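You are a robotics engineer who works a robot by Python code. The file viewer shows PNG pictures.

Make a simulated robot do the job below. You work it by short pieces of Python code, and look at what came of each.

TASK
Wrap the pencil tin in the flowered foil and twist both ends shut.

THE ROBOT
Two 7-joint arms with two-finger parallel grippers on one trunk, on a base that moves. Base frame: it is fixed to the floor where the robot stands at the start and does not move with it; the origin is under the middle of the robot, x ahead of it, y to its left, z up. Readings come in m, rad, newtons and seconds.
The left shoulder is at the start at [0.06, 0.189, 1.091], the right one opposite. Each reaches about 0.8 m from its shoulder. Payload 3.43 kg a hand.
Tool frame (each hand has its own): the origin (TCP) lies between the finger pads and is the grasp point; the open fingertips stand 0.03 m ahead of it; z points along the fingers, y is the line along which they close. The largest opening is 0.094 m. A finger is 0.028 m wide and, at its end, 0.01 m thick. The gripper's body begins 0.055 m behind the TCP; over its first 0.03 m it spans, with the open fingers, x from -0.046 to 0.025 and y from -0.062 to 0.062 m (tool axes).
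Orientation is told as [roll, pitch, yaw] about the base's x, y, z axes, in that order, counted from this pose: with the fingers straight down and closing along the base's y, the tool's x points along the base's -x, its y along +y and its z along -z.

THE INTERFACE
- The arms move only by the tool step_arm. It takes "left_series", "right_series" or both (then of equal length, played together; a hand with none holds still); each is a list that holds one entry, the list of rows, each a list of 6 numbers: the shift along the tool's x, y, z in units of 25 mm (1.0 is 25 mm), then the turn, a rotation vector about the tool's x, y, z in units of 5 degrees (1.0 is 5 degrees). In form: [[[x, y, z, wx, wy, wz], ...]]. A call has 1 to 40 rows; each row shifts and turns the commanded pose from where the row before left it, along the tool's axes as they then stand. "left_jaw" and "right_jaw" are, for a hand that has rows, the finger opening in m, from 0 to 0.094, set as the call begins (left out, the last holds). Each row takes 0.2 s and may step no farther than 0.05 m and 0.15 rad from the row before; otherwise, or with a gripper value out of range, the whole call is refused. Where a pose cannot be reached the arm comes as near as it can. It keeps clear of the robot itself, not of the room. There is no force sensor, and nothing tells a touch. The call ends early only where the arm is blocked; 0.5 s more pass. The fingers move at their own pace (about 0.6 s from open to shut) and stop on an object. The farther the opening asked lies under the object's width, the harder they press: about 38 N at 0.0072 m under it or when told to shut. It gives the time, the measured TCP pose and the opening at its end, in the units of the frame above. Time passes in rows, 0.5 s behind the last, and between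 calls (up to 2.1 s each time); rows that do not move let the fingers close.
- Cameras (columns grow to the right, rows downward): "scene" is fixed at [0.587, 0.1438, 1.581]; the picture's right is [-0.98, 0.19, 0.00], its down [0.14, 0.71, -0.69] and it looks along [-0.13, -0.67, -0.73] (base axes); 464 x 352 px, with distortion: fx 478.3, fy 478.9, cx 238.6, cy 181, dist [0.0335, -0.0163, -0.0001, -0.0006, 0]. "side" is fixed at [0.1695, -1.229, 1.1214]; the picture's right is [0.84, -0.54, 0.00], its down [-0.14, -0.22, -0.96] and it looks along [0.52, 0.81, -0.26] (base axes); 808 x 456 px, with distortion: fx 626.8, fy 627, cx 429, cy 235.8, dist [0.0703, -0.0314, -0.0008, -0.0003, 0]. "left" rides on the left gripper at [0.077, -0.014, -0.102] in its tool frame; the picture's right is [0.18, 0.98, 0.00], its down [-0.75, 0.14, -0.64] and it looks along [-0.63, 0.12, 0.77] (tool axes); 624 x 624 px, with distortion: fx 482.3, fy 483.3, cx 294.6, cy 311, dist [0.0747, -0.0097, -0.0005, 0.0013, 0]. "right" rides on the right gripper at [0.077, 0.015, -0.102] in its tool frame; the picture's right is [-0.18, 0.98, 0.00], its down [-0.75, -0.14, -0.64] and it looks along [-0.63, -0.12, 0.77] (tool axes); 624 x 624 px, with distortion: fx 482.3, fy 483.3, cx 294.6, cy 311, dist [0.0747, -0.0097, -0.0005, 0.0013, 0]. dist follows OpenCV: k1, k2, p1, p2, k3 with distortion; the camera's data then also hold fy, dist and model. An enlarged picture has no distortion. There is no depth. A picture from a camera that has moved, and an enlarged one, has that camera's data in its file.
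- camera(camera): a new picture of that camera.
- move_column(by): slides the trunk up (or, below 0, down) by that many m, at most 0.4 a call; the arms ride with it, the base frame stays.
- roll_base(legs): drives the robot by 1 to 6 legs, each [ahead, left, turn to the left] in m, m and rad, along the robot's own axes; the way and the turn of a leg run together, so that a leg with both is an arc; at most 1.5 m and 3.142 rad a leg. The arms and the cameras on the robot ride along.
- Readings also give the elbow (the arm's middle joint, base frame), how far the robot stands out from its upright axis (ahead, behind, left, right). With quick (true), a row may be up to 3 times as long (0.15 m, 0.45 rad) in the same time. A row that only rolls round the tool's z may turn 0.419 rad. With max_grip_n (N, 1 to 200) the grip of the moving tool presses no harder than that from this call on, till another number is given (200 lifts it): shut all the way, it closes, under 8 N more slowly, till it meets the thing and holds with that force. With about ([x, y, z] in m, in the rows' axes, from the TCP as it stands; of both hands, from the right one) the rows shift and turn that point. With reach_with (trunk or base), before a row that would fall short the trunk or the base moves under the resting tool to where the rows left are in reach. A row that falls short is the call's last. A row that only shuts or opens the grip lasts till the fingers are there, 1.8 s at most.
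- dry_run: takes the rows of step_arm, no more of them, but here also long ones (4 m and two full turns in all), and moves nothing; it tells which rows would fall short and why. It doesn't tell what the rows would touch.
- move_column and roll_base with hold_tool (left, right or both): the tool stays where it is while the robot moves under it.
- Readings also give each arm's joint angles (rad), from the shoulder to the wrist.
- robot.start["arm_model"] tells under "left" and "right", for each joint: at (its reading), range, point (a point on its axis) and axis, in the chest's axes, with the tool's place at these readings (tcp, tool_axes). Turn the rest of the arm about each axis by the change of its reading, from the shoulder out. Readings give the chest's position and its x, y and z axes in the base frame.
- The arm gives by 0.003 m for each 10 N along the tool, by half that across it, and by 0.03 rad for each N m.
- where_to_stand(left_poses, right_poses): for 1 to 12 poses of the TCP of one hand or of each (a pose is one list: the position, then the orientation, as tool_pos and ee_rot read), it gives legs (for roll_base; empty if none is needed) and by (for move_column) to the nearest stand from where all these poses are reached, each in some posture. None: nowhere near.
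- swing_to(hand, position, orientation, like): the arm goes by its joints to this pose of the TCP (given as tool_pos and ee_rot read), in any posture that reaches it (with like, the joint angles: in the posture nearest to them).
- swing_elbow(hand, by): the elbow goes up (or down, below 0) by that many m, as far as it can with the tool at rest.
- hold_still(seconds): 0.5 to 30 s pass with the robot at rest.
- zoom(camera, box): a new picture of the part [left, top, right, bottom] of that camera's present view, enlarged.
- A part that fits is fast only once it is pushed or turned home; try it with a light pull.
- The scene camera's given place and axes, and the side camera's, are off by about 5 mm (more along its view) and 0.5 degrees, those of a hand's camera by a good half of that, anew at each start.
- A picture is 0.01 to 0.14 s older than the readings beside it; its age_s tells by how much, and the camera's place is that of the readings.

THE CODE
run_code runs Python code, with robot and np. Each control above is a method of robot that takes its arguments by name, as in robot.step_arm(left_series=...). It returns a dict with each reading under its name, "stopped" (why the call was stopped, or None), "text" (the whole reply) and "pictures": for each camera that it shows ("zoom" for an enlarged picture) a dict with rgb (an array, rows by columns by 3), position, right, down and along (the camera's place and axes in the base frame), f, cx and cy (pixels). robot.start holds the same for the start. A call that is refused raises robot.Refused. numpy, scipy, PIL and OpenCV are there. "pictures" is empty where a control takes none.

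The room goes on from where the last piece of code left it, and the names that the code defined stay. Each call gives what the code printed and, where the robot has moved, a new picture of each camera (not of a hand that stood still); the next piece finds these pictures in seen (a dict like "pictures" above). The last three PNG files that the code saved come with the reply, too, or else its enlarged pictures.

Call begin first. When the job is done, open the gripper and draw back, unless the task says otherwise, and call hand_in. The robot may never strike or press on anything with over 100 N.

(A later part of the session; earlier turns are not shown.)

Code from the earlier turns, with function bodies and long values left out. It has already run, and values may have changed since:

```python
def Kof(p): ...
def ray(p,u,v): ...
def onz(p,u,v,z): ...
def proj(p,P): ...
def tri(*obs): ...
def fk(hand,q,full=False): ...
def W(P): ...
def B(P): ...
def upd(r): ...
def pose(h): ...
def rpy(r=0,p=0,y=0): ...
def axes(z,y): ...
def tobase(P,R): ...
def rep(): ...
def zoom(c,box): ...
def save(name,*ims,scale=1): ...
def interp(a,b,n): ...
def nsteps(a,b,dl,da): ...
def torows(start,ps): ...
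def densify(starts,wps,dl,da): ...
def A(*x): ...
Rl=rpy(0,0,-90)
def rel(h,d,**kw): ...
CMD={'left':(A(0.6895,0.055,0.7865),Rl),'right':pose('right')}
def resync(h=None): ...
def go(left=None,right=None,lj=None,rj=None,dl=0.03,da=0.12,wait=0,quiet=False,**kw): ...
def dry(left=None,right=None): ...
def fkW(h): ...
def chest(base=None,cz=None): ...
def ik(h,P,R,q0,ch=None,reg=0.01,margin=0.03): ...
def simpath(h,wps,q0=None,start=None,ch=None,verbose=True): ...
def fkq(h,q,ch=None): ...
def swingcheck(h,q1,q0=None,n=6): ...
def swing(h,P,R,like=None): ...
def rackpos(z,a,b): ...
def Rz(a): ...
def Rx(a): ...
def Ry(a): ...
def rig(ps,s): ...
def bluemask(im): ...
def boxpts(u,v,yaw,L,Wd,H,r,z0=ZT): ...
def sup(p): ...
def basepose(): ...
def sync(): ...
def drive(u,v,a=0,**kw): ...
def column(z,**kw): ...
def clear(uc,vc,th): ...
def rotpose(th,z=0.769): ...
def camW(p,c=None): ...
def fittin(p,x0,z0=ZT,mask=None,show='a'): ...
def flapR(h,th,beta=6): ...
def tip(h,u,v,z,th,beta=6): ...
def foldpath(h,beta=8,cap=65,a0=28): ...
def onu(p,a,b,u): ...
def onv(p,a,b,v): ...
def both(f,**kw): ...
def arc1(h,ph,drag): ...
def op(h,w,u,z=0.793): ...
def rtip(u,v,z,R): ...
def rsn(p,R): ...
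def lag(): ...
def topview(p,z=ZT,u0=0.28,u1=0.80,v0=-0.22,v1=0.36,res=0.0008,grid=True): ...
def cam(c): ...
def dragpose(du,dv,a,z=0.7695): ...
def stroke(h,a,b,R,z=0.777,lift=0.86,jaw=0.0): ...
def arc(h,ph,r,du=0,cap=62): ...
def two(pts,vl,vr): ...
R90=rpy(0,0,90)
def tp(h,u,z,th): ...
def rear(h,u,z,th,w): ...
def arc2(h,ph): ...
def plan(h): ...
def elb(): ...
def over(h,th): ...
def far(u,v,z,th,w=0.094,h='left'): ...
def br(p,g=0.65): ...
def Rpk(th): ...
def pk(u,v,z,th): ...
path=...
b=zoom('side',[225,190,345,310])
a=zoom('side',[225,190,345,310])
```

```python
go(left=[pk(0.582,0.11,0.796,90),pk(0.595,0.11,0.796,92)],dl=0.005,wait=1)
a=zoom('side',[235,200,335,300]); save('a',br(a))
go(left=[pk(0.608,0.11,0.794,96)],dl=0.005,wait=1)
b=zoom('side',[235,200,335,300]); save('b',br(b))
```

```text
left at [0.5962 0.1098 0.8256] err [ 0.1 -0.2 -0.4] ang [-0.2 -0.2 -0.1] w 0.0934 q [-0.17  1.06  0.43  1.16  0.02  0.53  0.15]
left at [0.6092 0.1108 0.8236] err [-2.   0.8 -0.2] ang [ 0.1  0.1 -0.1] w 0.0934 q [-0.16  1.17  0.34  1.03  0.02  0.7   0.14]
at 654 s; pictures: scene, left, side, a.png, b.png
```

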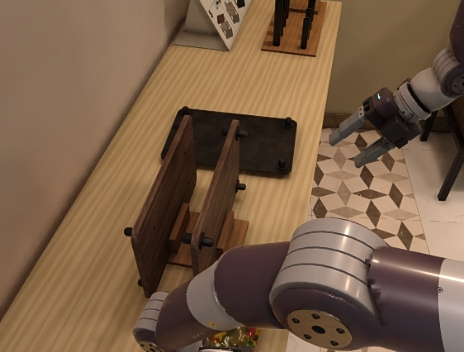

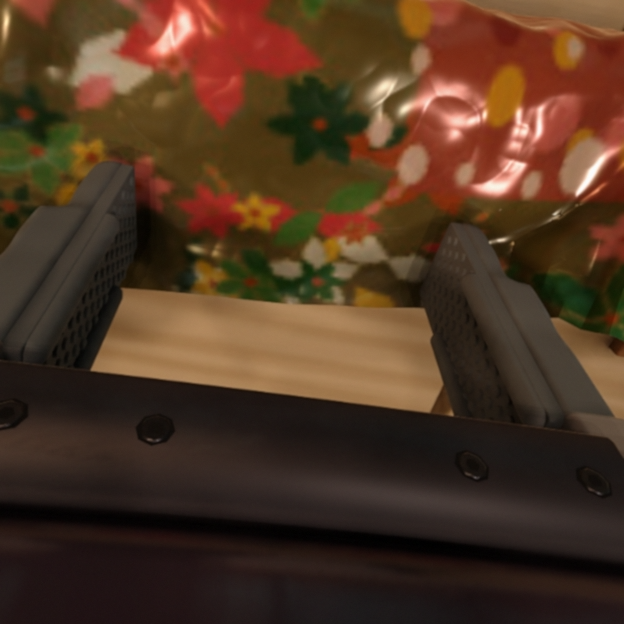

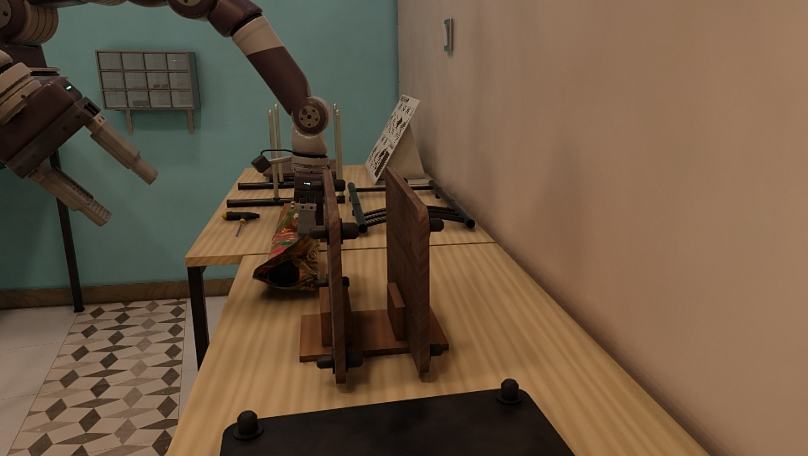

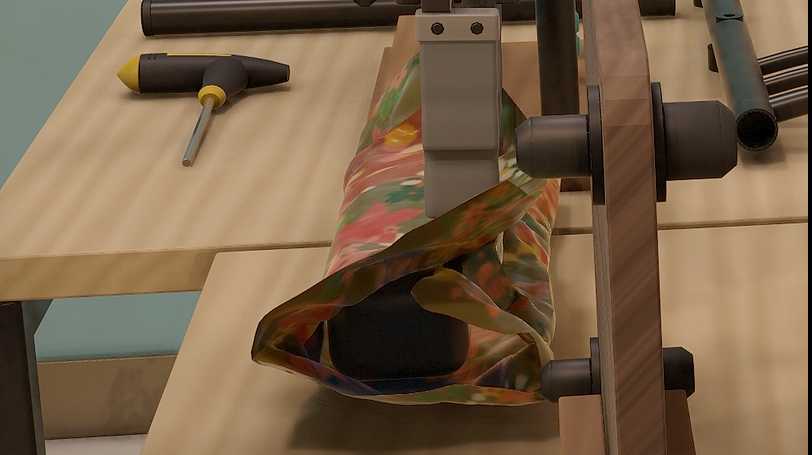

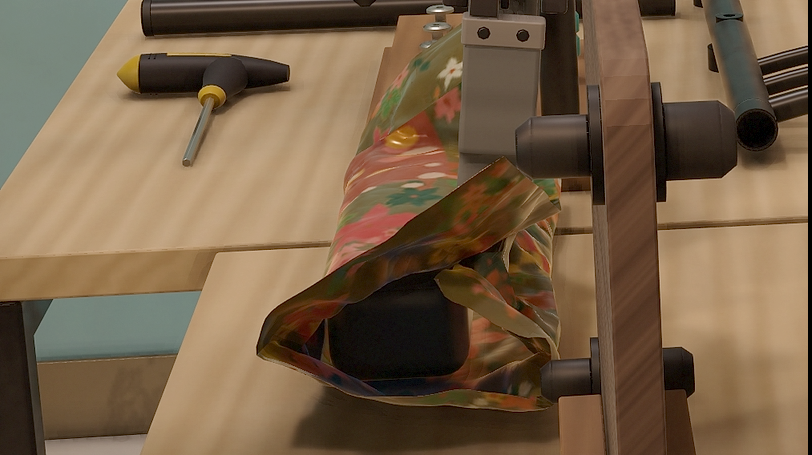

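```python
go(left=[pk(0.603,0.11,0.812,94)],dl=0.008,quiet=True)
a=zoom('side',[235,200,335,300]); save('a',br(a))
go(left=[pk(0.585,0.11,0.86,92),pk(0.57,0.11,0.92,90)],quiet=True)
go(left=[(A(0.585,0.125,0.95),Rl)])
b=zoom('side',[235,200,335,300]); save('b',br(b))
l=cam('left'); save('t',topview(l,z=0.79,u0=0.46,u1=0.70))
```

```text
left at [0.5854 0.1234 0.95  ] err [ 0.4 -1.6  0. ] ang [ 0.2 -0.  -0.2] w 0.0934 q [-0.14  0.68  0.44  1.41 -0.    0.61 -1.43]
at 660 s; pictures: scene, left, side, a.png, b.png, t.png
```

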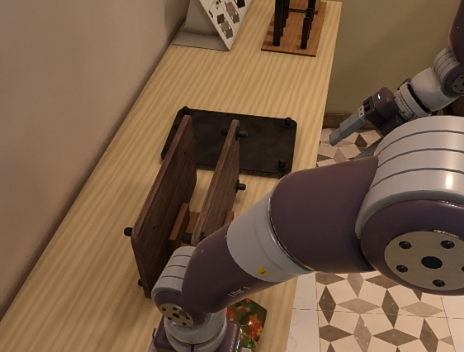

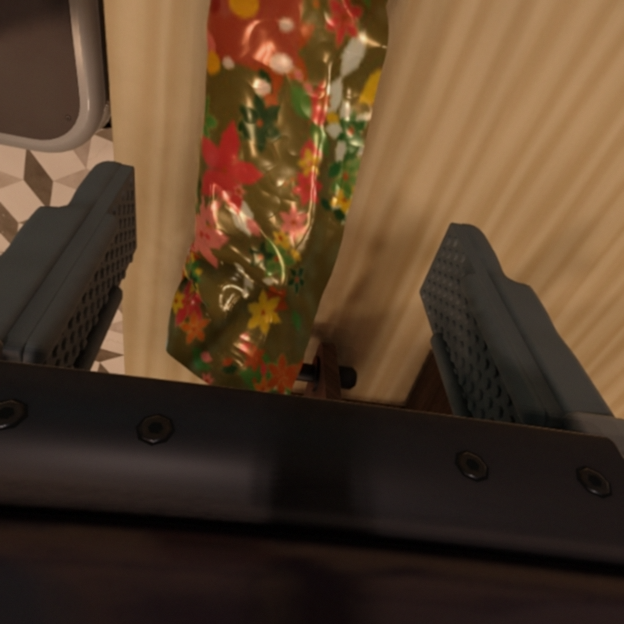

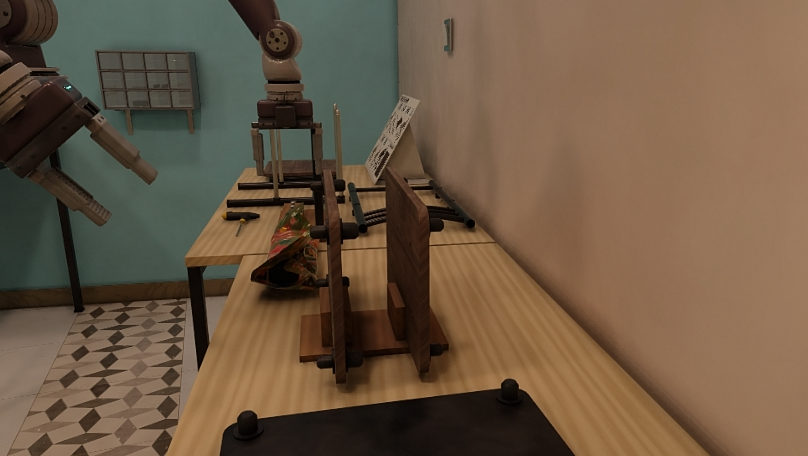

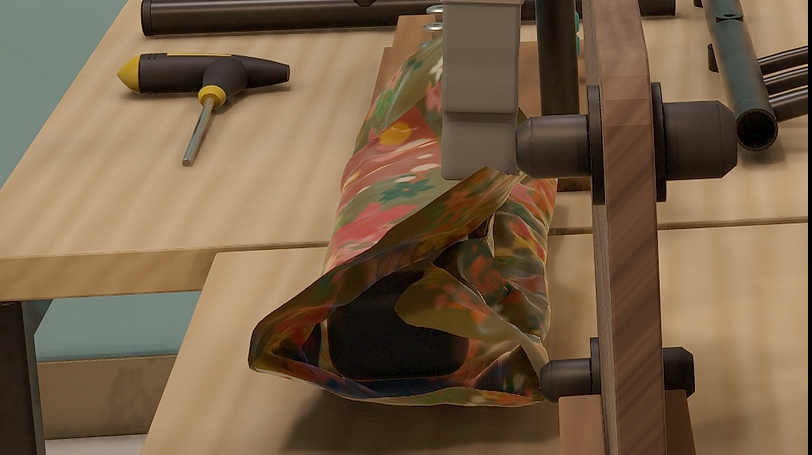

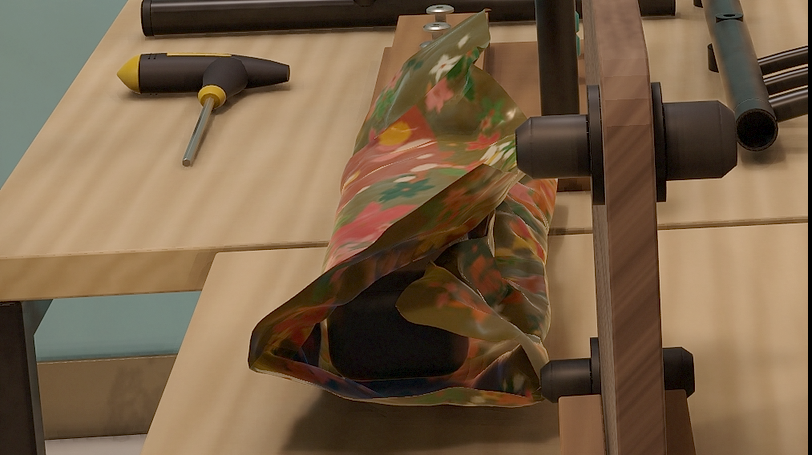

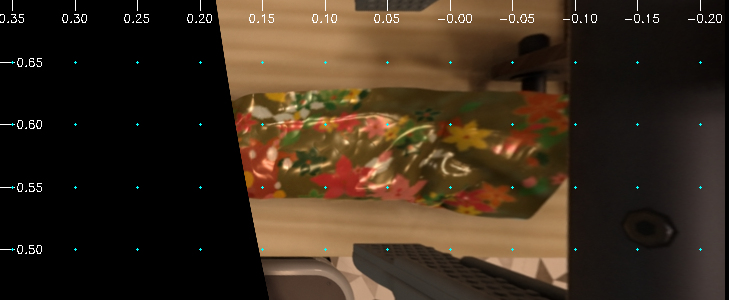

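```python
def st(u,v,ztip,R=Rl): return (A(u,v,ztip+0.03),R)
go(left=[st(0.566,0.102,0.85)],lj=0.09,quiet=True)
go(left=[st(0.566,0.102,0.795)],dl=0.008)
a=zoom('side',[235,200,335,300]); save('a',br(a)); l1=cam('left')
go(left=[st(0.566,0.102,0.778)],lj=0.084,dl=0.006)
b=zoom('side',[235,200,335,300]); save('b',br(b)); l2=cam('left')
save('l',br(l1),br(l2))
```

```text
left at [0.5666 0.1006 0.8239] err [ 0.6 -1.4 -1.1] ang [ 0.3  0.1 -0.2] w 0.0894 q [-0.2   0.96  0.52  1.27 -0.01  0.39 -1.36]
left at [0.5648 0.1001 0.8073] err [-1.2 -1.9 -0.7] ang [-0.2  0.  -0.3] w 0.0847 q [-0.2   1.01  0.52  1.24  0.01  0.37 -1.38]
at 664 s; pictures: scene, left, side, a.png, b.png, l.png
```

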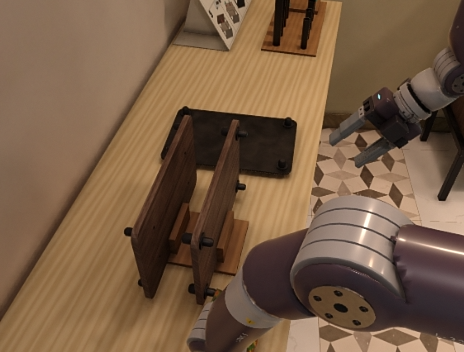

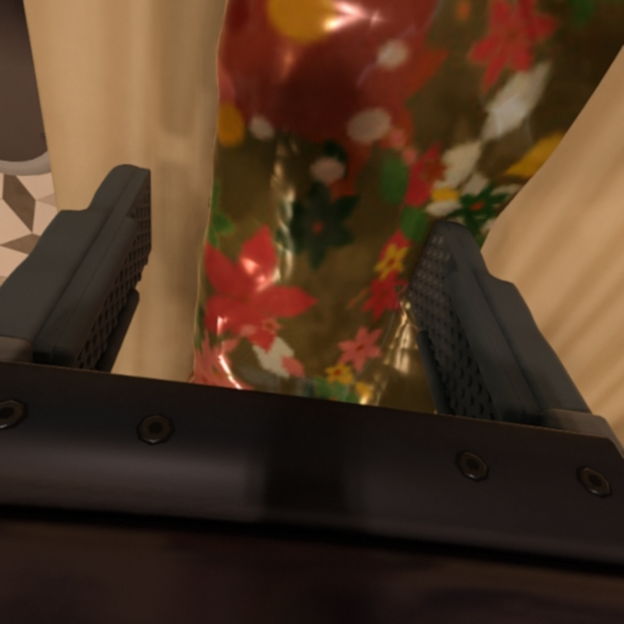

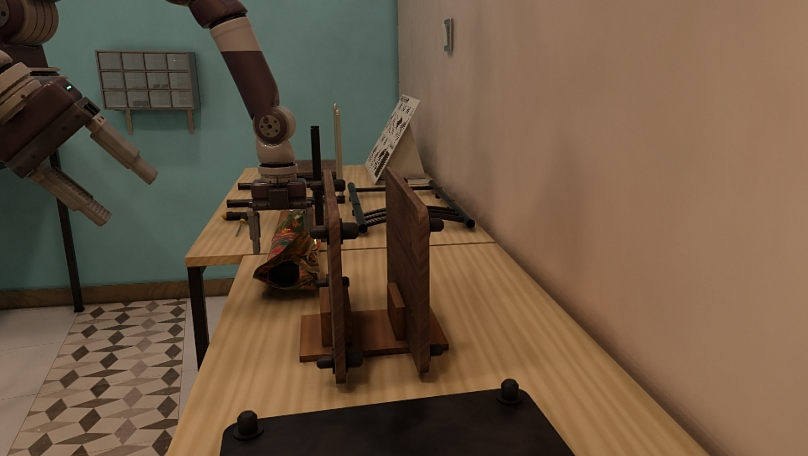

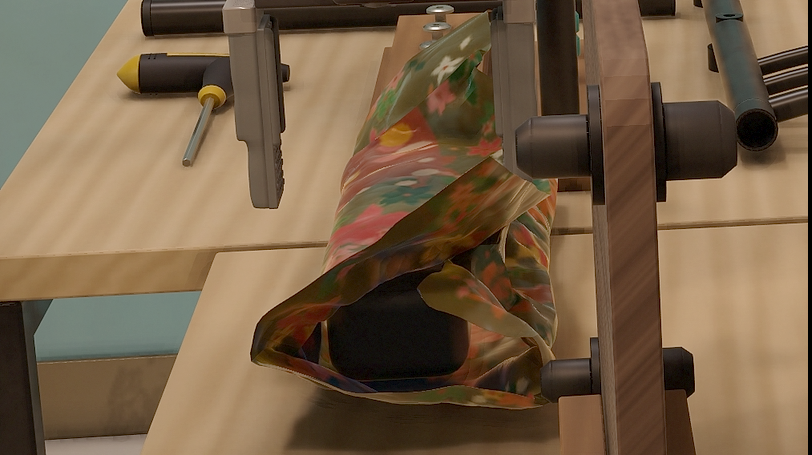

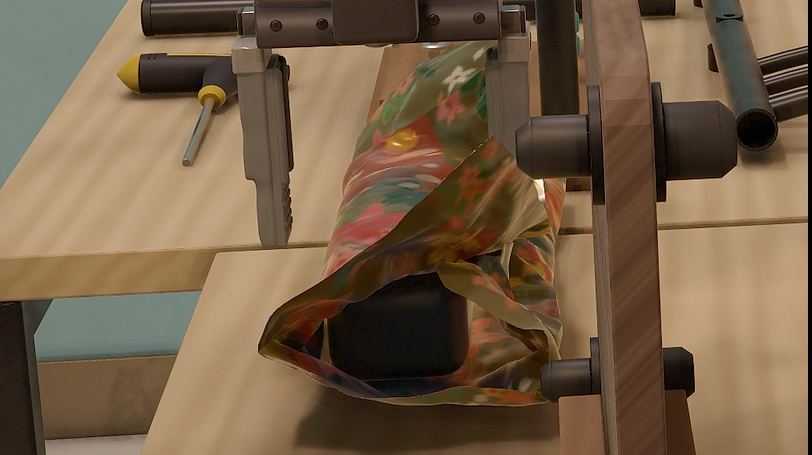

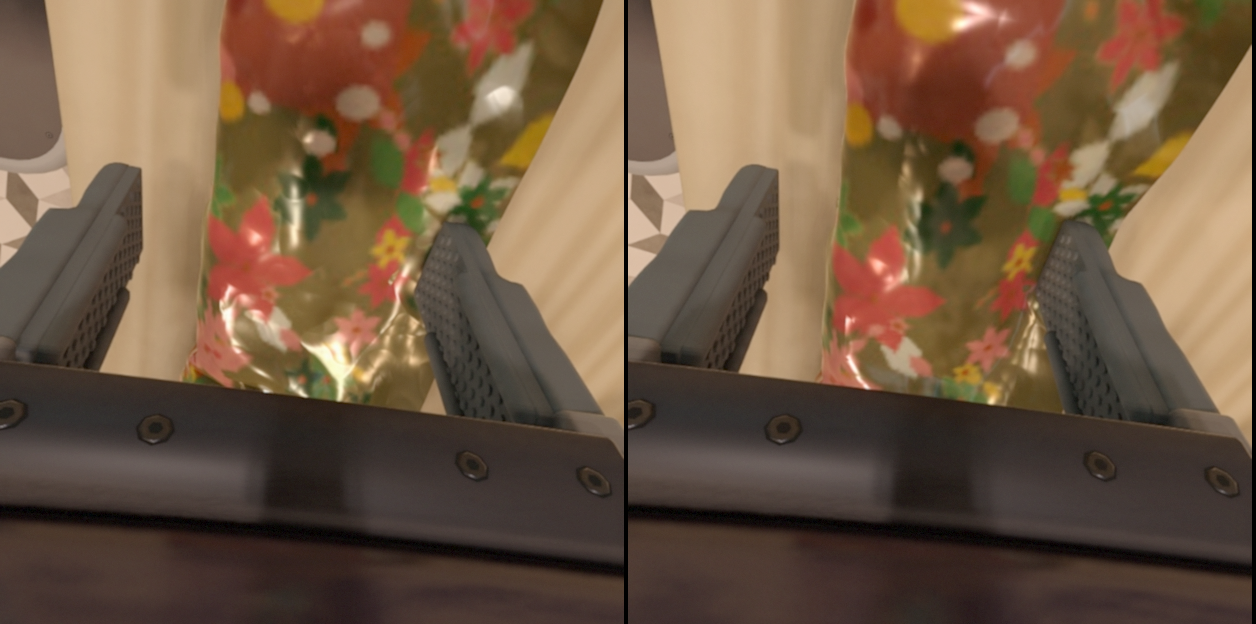

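```python
go(left=[st(0.566,0.102,0.770)],lj=0.077,dl=0.004,quiet=True)
go(left=[st(0.566,0.102,0.762)],lj=0.071,dl=0.004,quiet=True)
go(left=[st(0.566,0.102,0.755)],lj=0.066,dl=0.004)
b=zoom('side',[235,200,335,300]); save('b',br(b)); l2=cam('left')
c=zoom('scene',[170,280,290,352]); save('c',br(c))
```

```text
left at [0.5663 0.1019 0.7841] err [ 0.3 -0.1 -0.9] ang [-0.1  0.1 -0.2] w 0.0665 q [-0.2   1.08  0.52  1.18  0.    0.36 -1.38]
at 666 s; pictures: scene, left, side, b.png, c.png
```

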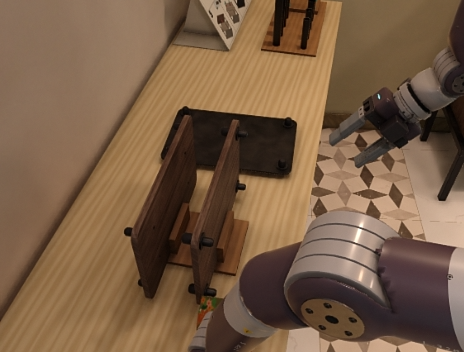

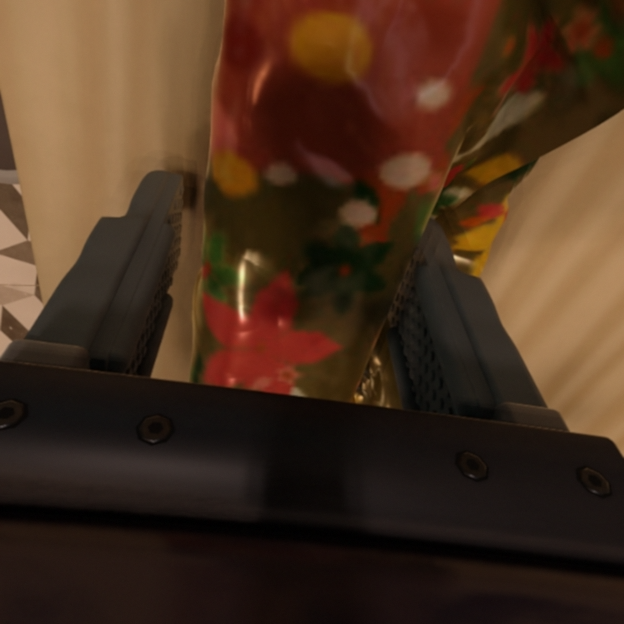

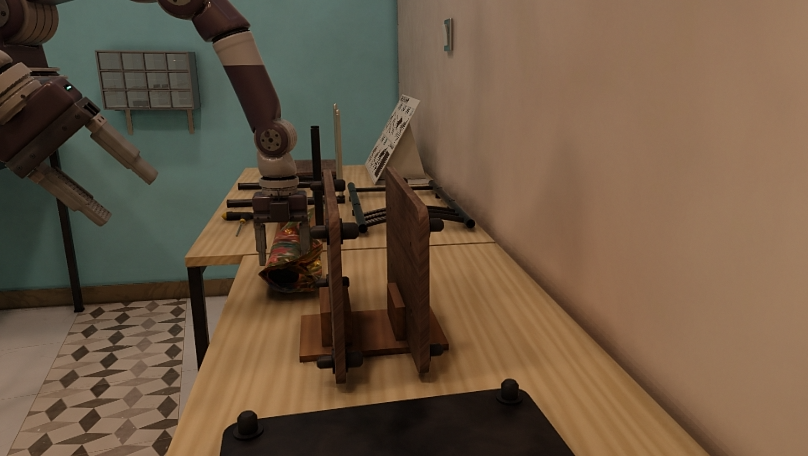

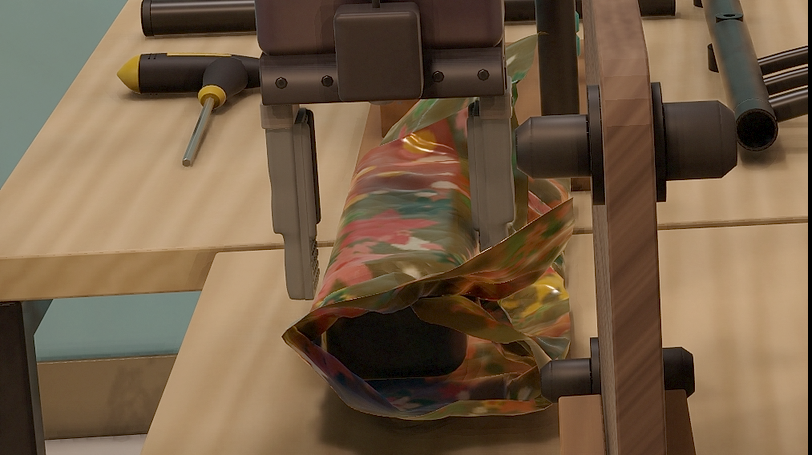

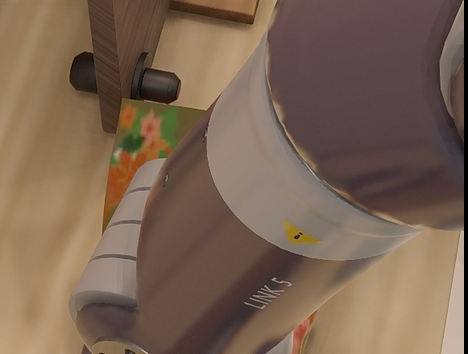

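```python
for w in (0.062,0.058,0.0545):
    go(left=CMD['left'],lj=w,wait=2)
```

```text
left at [0.5658 0.102  0.7836] err [-0.2  0.  -1.4] ang [-0.1  0.1 -0.2] w 0.0623 q [-0.2   1.08  0.52  1.18  0.    0.36 -1.38]
left at [0.5662 0.1016 0.784 ] err [ 0.2 -0.4 -1. ] ang [ 0.1  0.1 -0.2] w 0.0581 q [-0.2   1.09  0.52  1.18 -0.    0.36 -1.37]
left at [0.566  0.1017 0.7845] err [-0.  -0.3 -0.5] ang [ 0.1  0.2 -0.3] w 0.0566 q [-0.2   1.08  0.52  1.18 -0.01  0.36 -1.37]
at 669 s; pictures: scene, left, side
```

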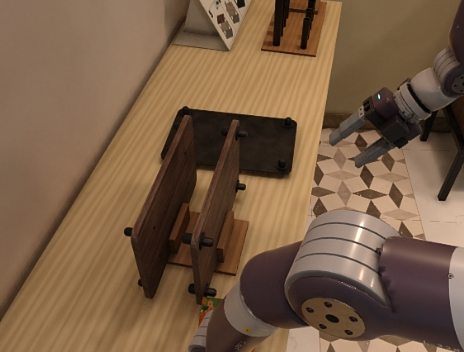

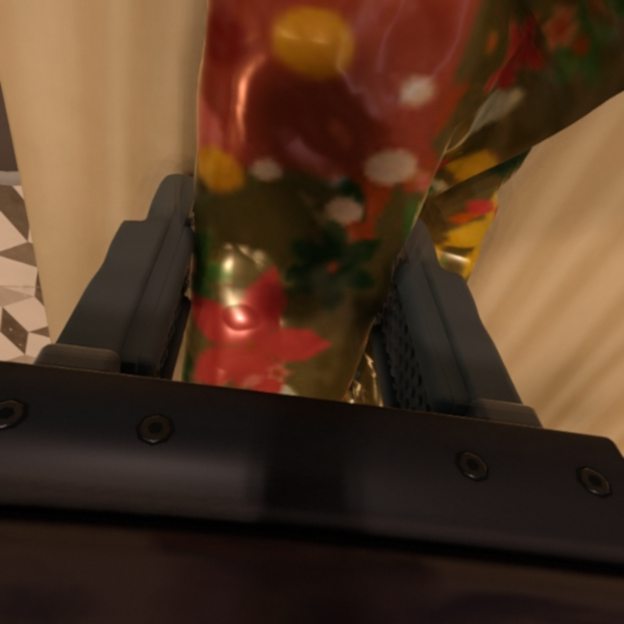

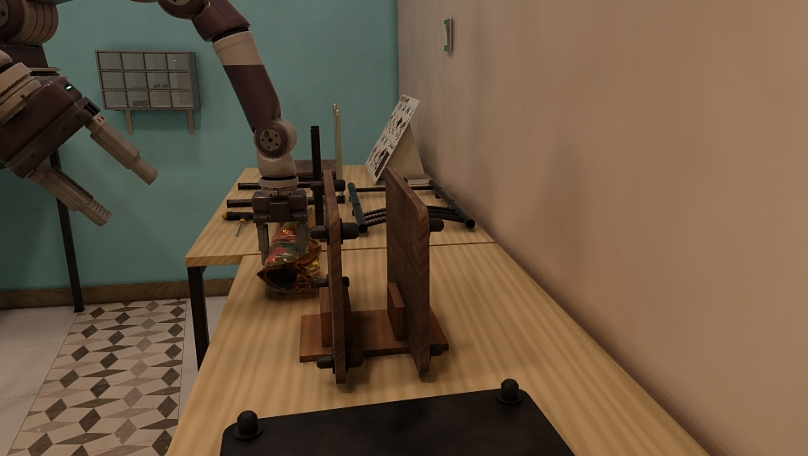

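```python
go(left=[(A(0.566,0.102,0.792),Rl),(A(0.52,0.102,0.80),Rl),(A(0.49,0.10,0.83),Rl)],dl=0.01,quiet=True)
go(left=[(A(0.49,0.10,0.97),Rl)],dl=0.02)
a=zoom('side',[170,110,290,210]); save('a',br(a))
```

```text
left at [0.489  0.1004 0.9704] err [-1.   0.4  0.4] ang [ 0.1  0.2 -0.3] w 0.0562 q [-0.25  0.38  0.57  1.76 -0.    0.43 -1.32]
at 674 s; pictures: scene, left, side, a.png
```

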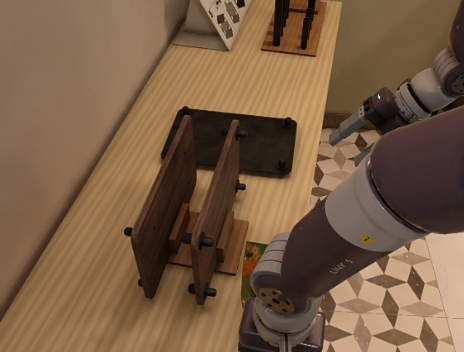

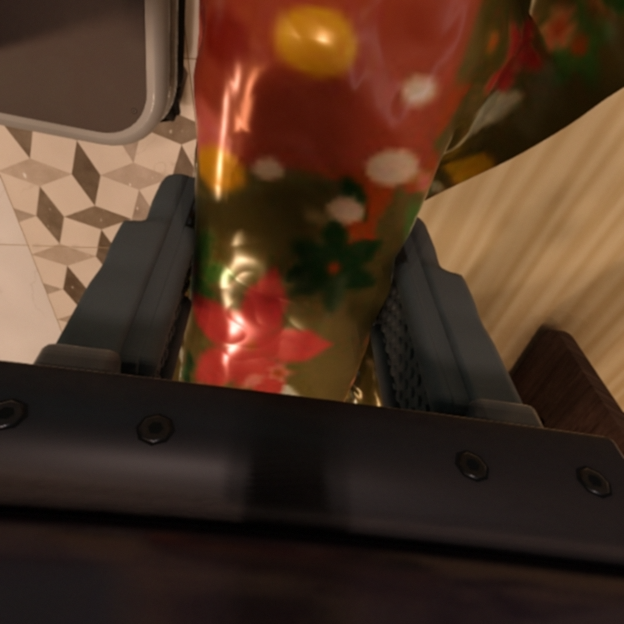

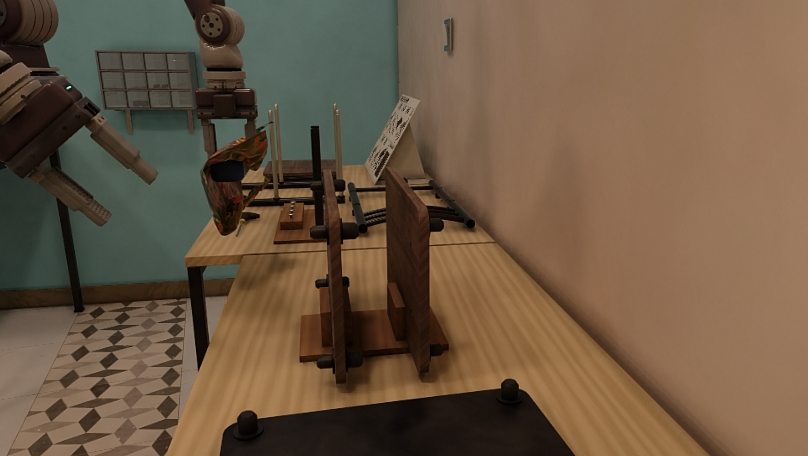

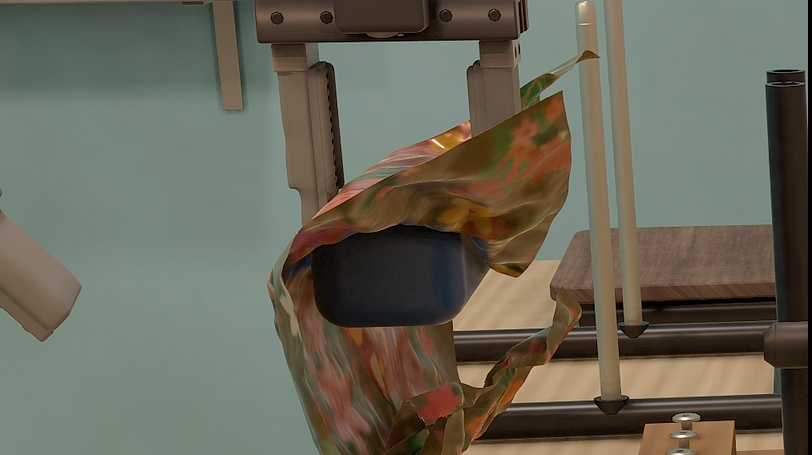

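```python
a=zoom('side',[150,100,310,250]); save('a',br(a))
wp=[tip('right',0.42,-0.22,1.08,45,20)]
d=dry(right=wp); print(d['text'][:200])
rep()
r=cam('right'); save('r',br(r))
```

```text
every row is in reach
every row is in reach
left P [0.489  0.1004 0.9704] z [-0.003  0.002 -1.   ] y [ 1.    -0.005 -0.003] w 0.0562 q [-0.25  0.38  0.57  1.76 -0.    0.43 -1.32]
right P [ 0.4125 -0.3234  0.9924] z [ 0.634  0.139 -0.76 ] y [-0.768  0.002 -0.64 ] w 0.0599 q [ 0.88  0.16  0.77  2.21 -1.09 -0.71 -1.4 ]
base W [ 0.0884 -0.0041] -0.005 chest z 1.1956 out [0.451, 0.251, 0.268, 0.44] stopped None t 673.6
at 674 s; pictures: scene, side, a.png, r.png
```

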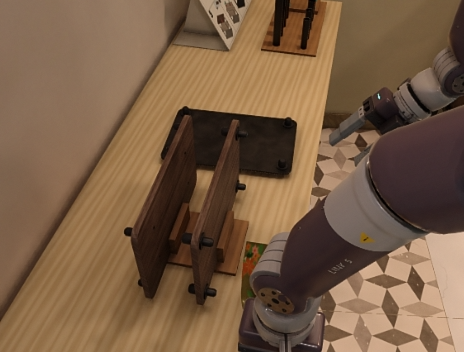

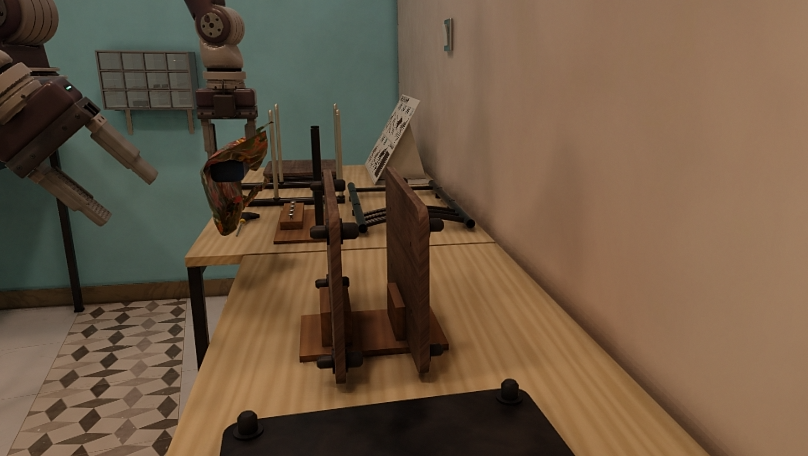

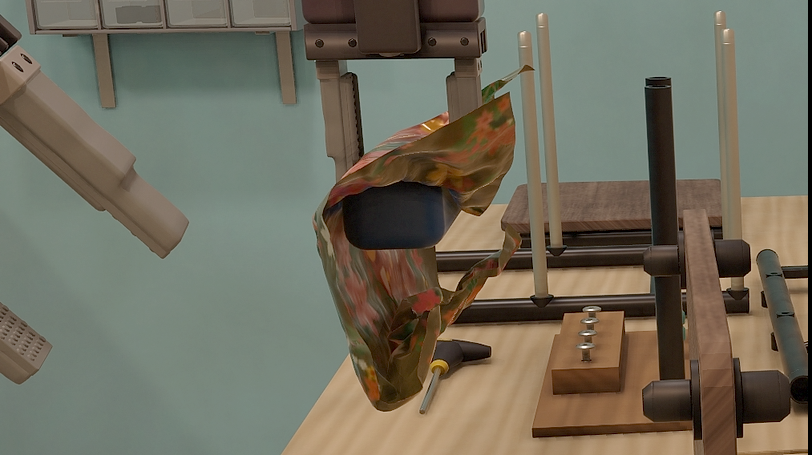

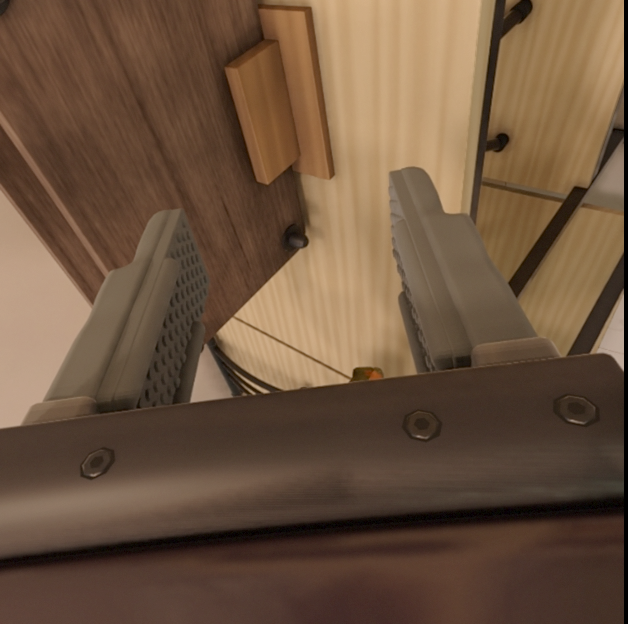

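```python
wp=[(A(0.47,0.10,0.99),rpy(0,0,-130)),(A(0.45,0.10,1.02),rpy(0,0,-172))]
d=dry(left=wp); print(d['text'][:200])
go(left=wp,da=0.1)
a=zoom('side',[80,70,330,240]); save('a',br(a),scale=2)
```

```text
every row is in reach
every row is in reach
left at [0.45   0.0998 1.0182] err [-0.  -0.2 -1.8] ang [ 0.4  0.2 -0.1] w 0.0562 q [-0.28  0.17  0.56  1.93 -0.    0.48 -2.72]
at 678 s; pictures: scene, left, side, a.png
```

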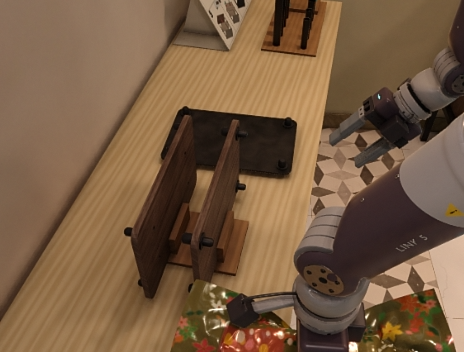

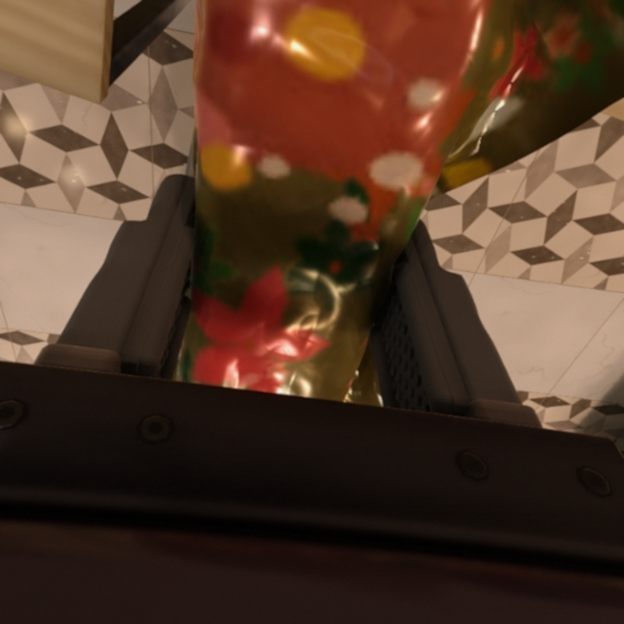

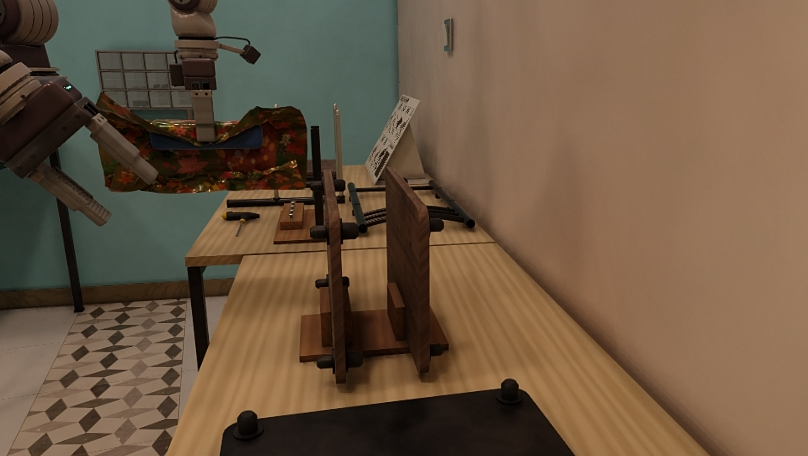

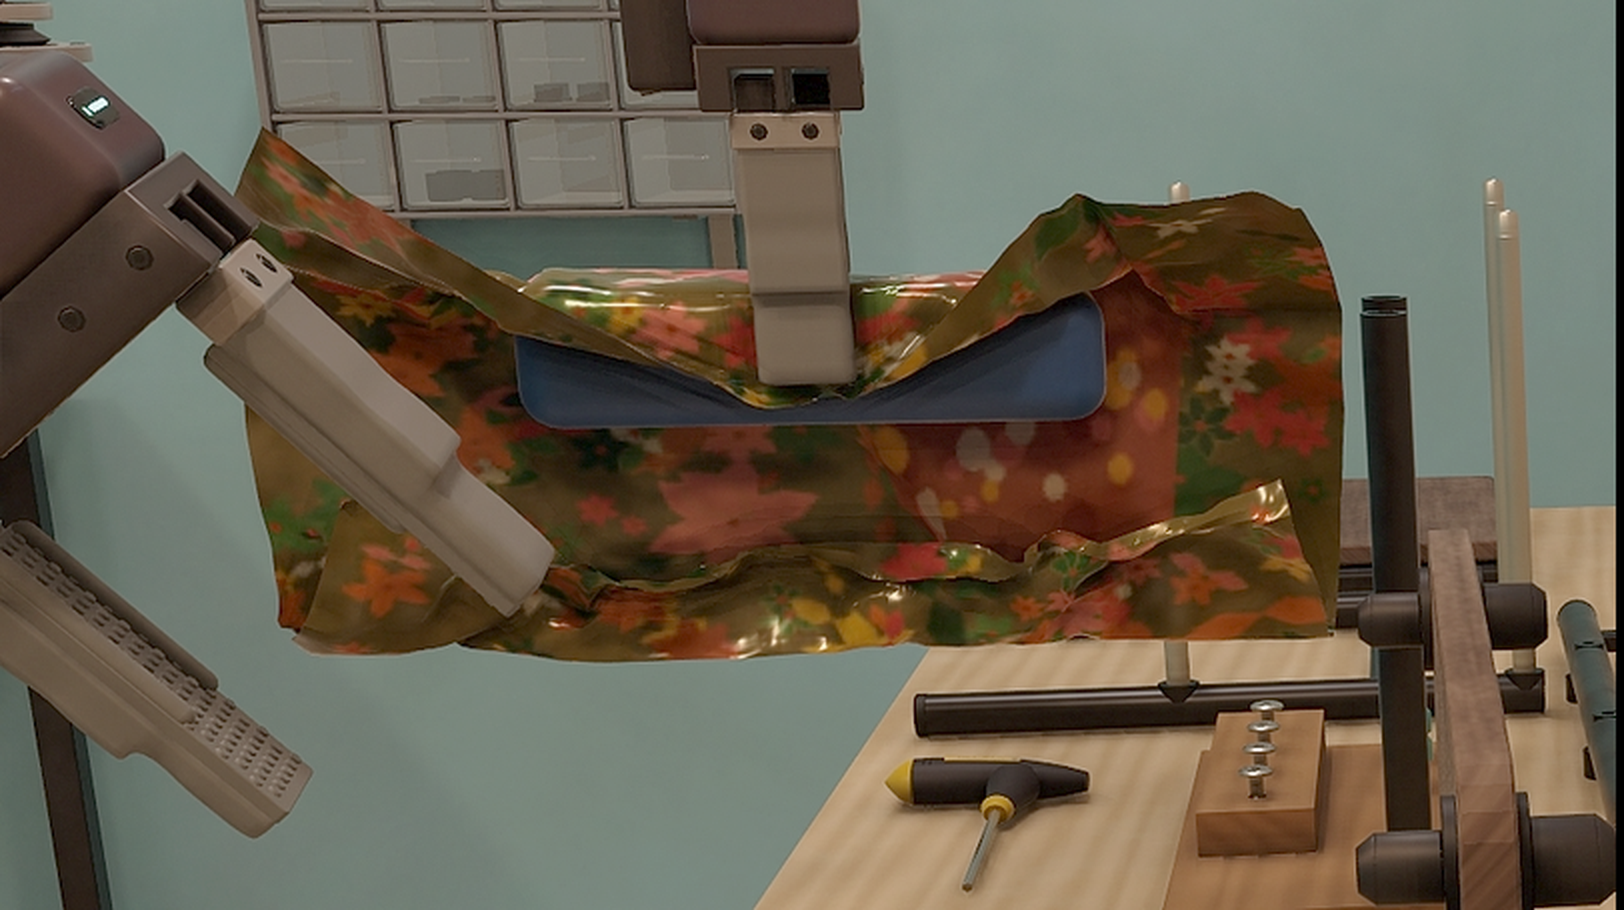

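```python
P=A(0.48,0.095,0.99)
go(left=[(P,rpy(0,0,-130)),(P,rpy(0,0,-90)),(P,rpy(0,0,-45))],da=0.12,quiet=True)
go(left=[(P,rpy(0,0,0)),(P,rpy(0,0,45)),(P,R90)],da=0.12)
a=zoom('side',[160,100,300,230]); save('a',br(a))
go(left=[(A(0.49,0.09,0.87),R90),(A(0.50,0.09,0.835),R90)],dl=0.012)
b=zoom('side',[170,190,310,310]); save('b',br(b))
```

```text
left at [0.4809 0.0947 0.9889] err [ 0.9 -0.3 -1.1] ang [ 0.2  0.1 -0.1] w 0.0562 q [-0.27  0.31  0.56  1.8  -0.    0.46  1.84]
left at [0.4987 0.0889 0.8344] err [-1.3 -1.1 -0.6] ang [ 0.1  0.2 -0.3] w 0.0562 q [-0.27  0.77  0.66  1.49 -0.    0.22  1.84]
at 691 s; pictures: scene, left, side, a.png, b.png
```

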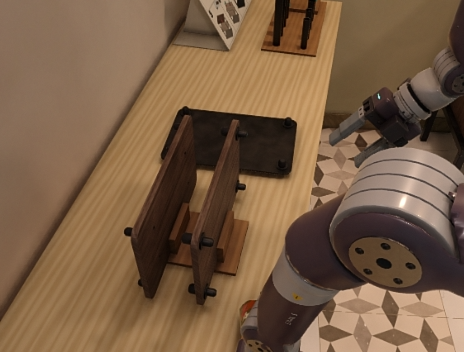

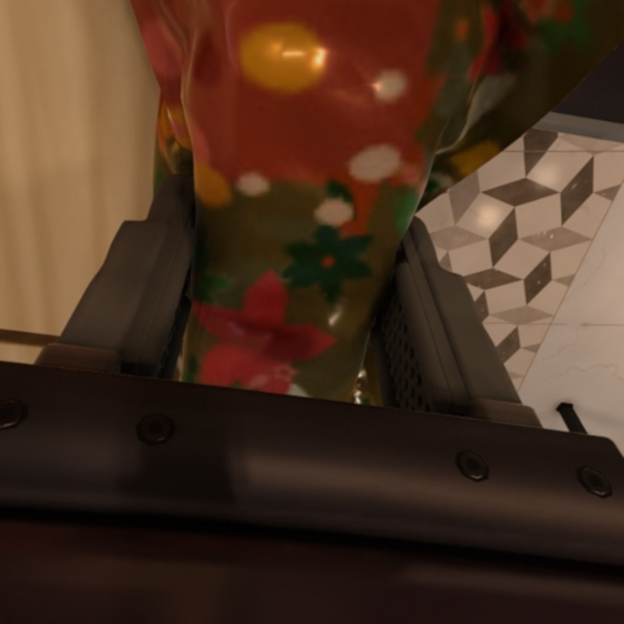

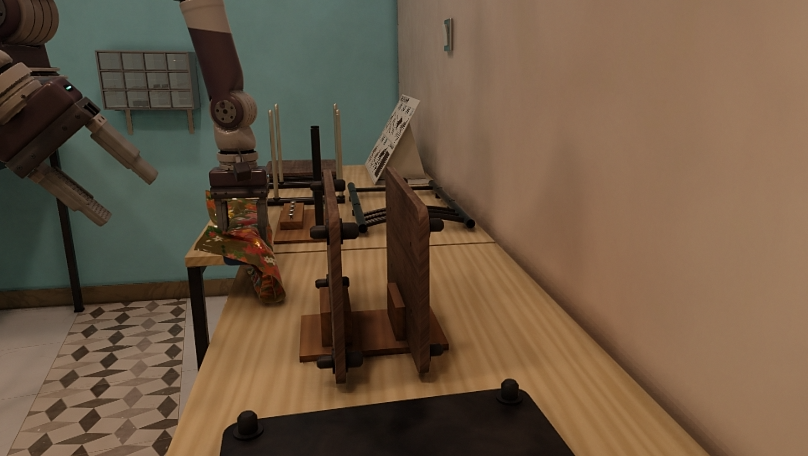

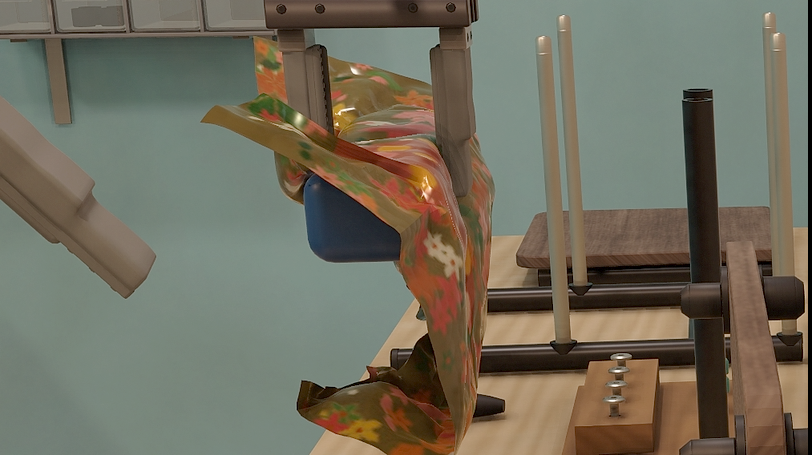

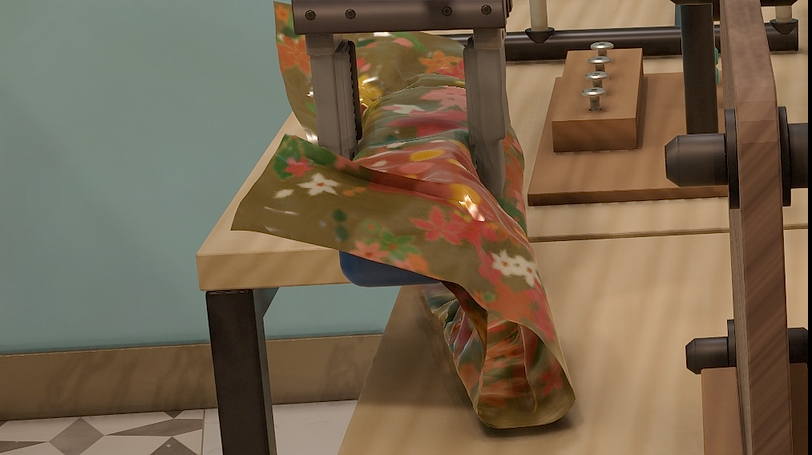

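```python
go(left=[(A(0.50,0.09,0.90),R90)],dl=0.012,quiet=True)
wp=[(A(0.41,0.022,0.90),R90),(A(0.41,0.022,0.815),R90)]
simpath('left',wp+[(A(0.53,0.022,0.80),R90)])
d=dry(left=wp); print(d['text'][:300])
```

```text
[0.41  0.022 0.9  ] q [-0.56  0.46  0.73  1.79 -0.    0.17  2.13] err 0.0
  [0.41  0.022 0.815] q [-0.56  0.73  0.78  1.59 -0.01  0.03  2.14] err 0.0
  [0.53  0.022 0.8  ] q [-0.41  1.01  0.56  1.23 -0.    0.34  1.98] err 0.0001
every row is in reach
every row is in reach
at 693 s; pictures: scene, left, side
```

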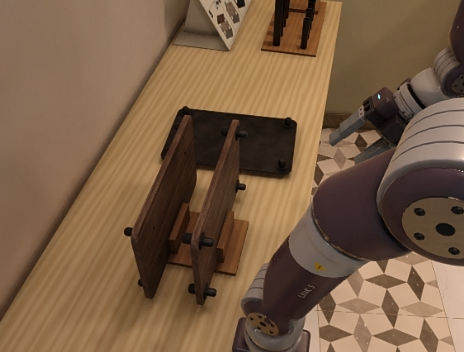

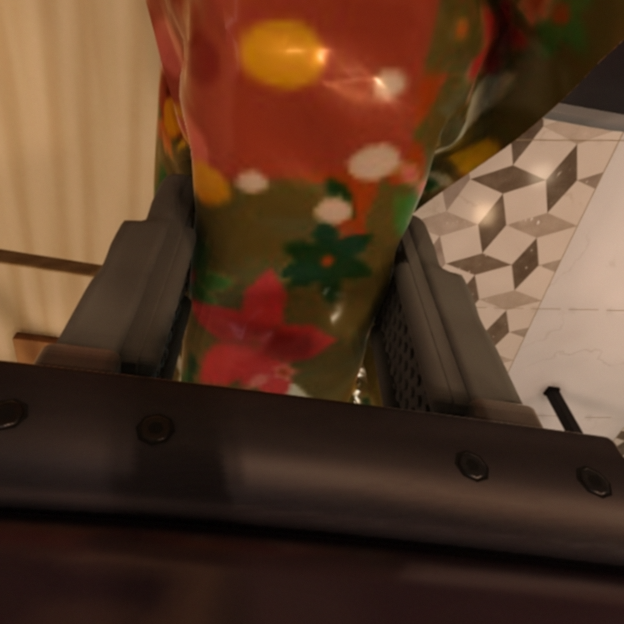

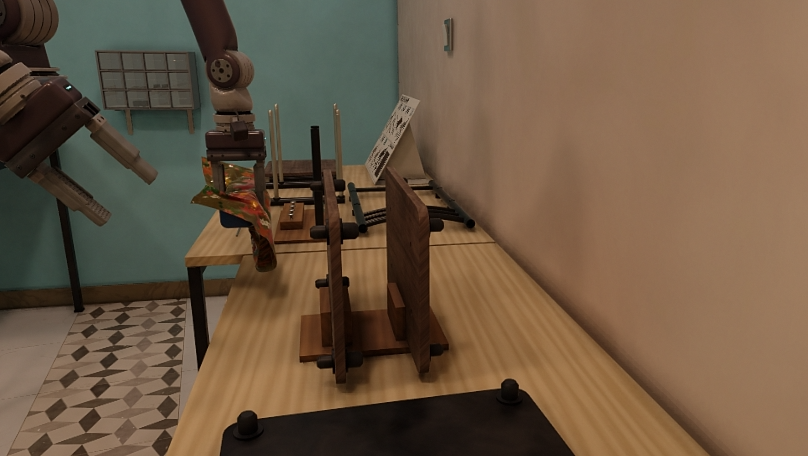

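```python
drive(0.045,0.0,0)
sync()
go(left=[(A(0.44,0.05,0.93),R90)],dl=0.015)
b=zoom('side',[130,130,290,270]); save('b',br(b),scale=2)
```

```text
base [ 0.0451  0.0069 -0.001 ] None
left at [0.441  0.0475 0.9299] err [ 1.  -2.5 -0.1] ang [0.3 0.1 0.2] w 0.0562 q [-0.4   0.5   0.61  1.66 -0.01  0.38  1.98]
at 696 s; pictures: scene, right, left, side, b.png
```

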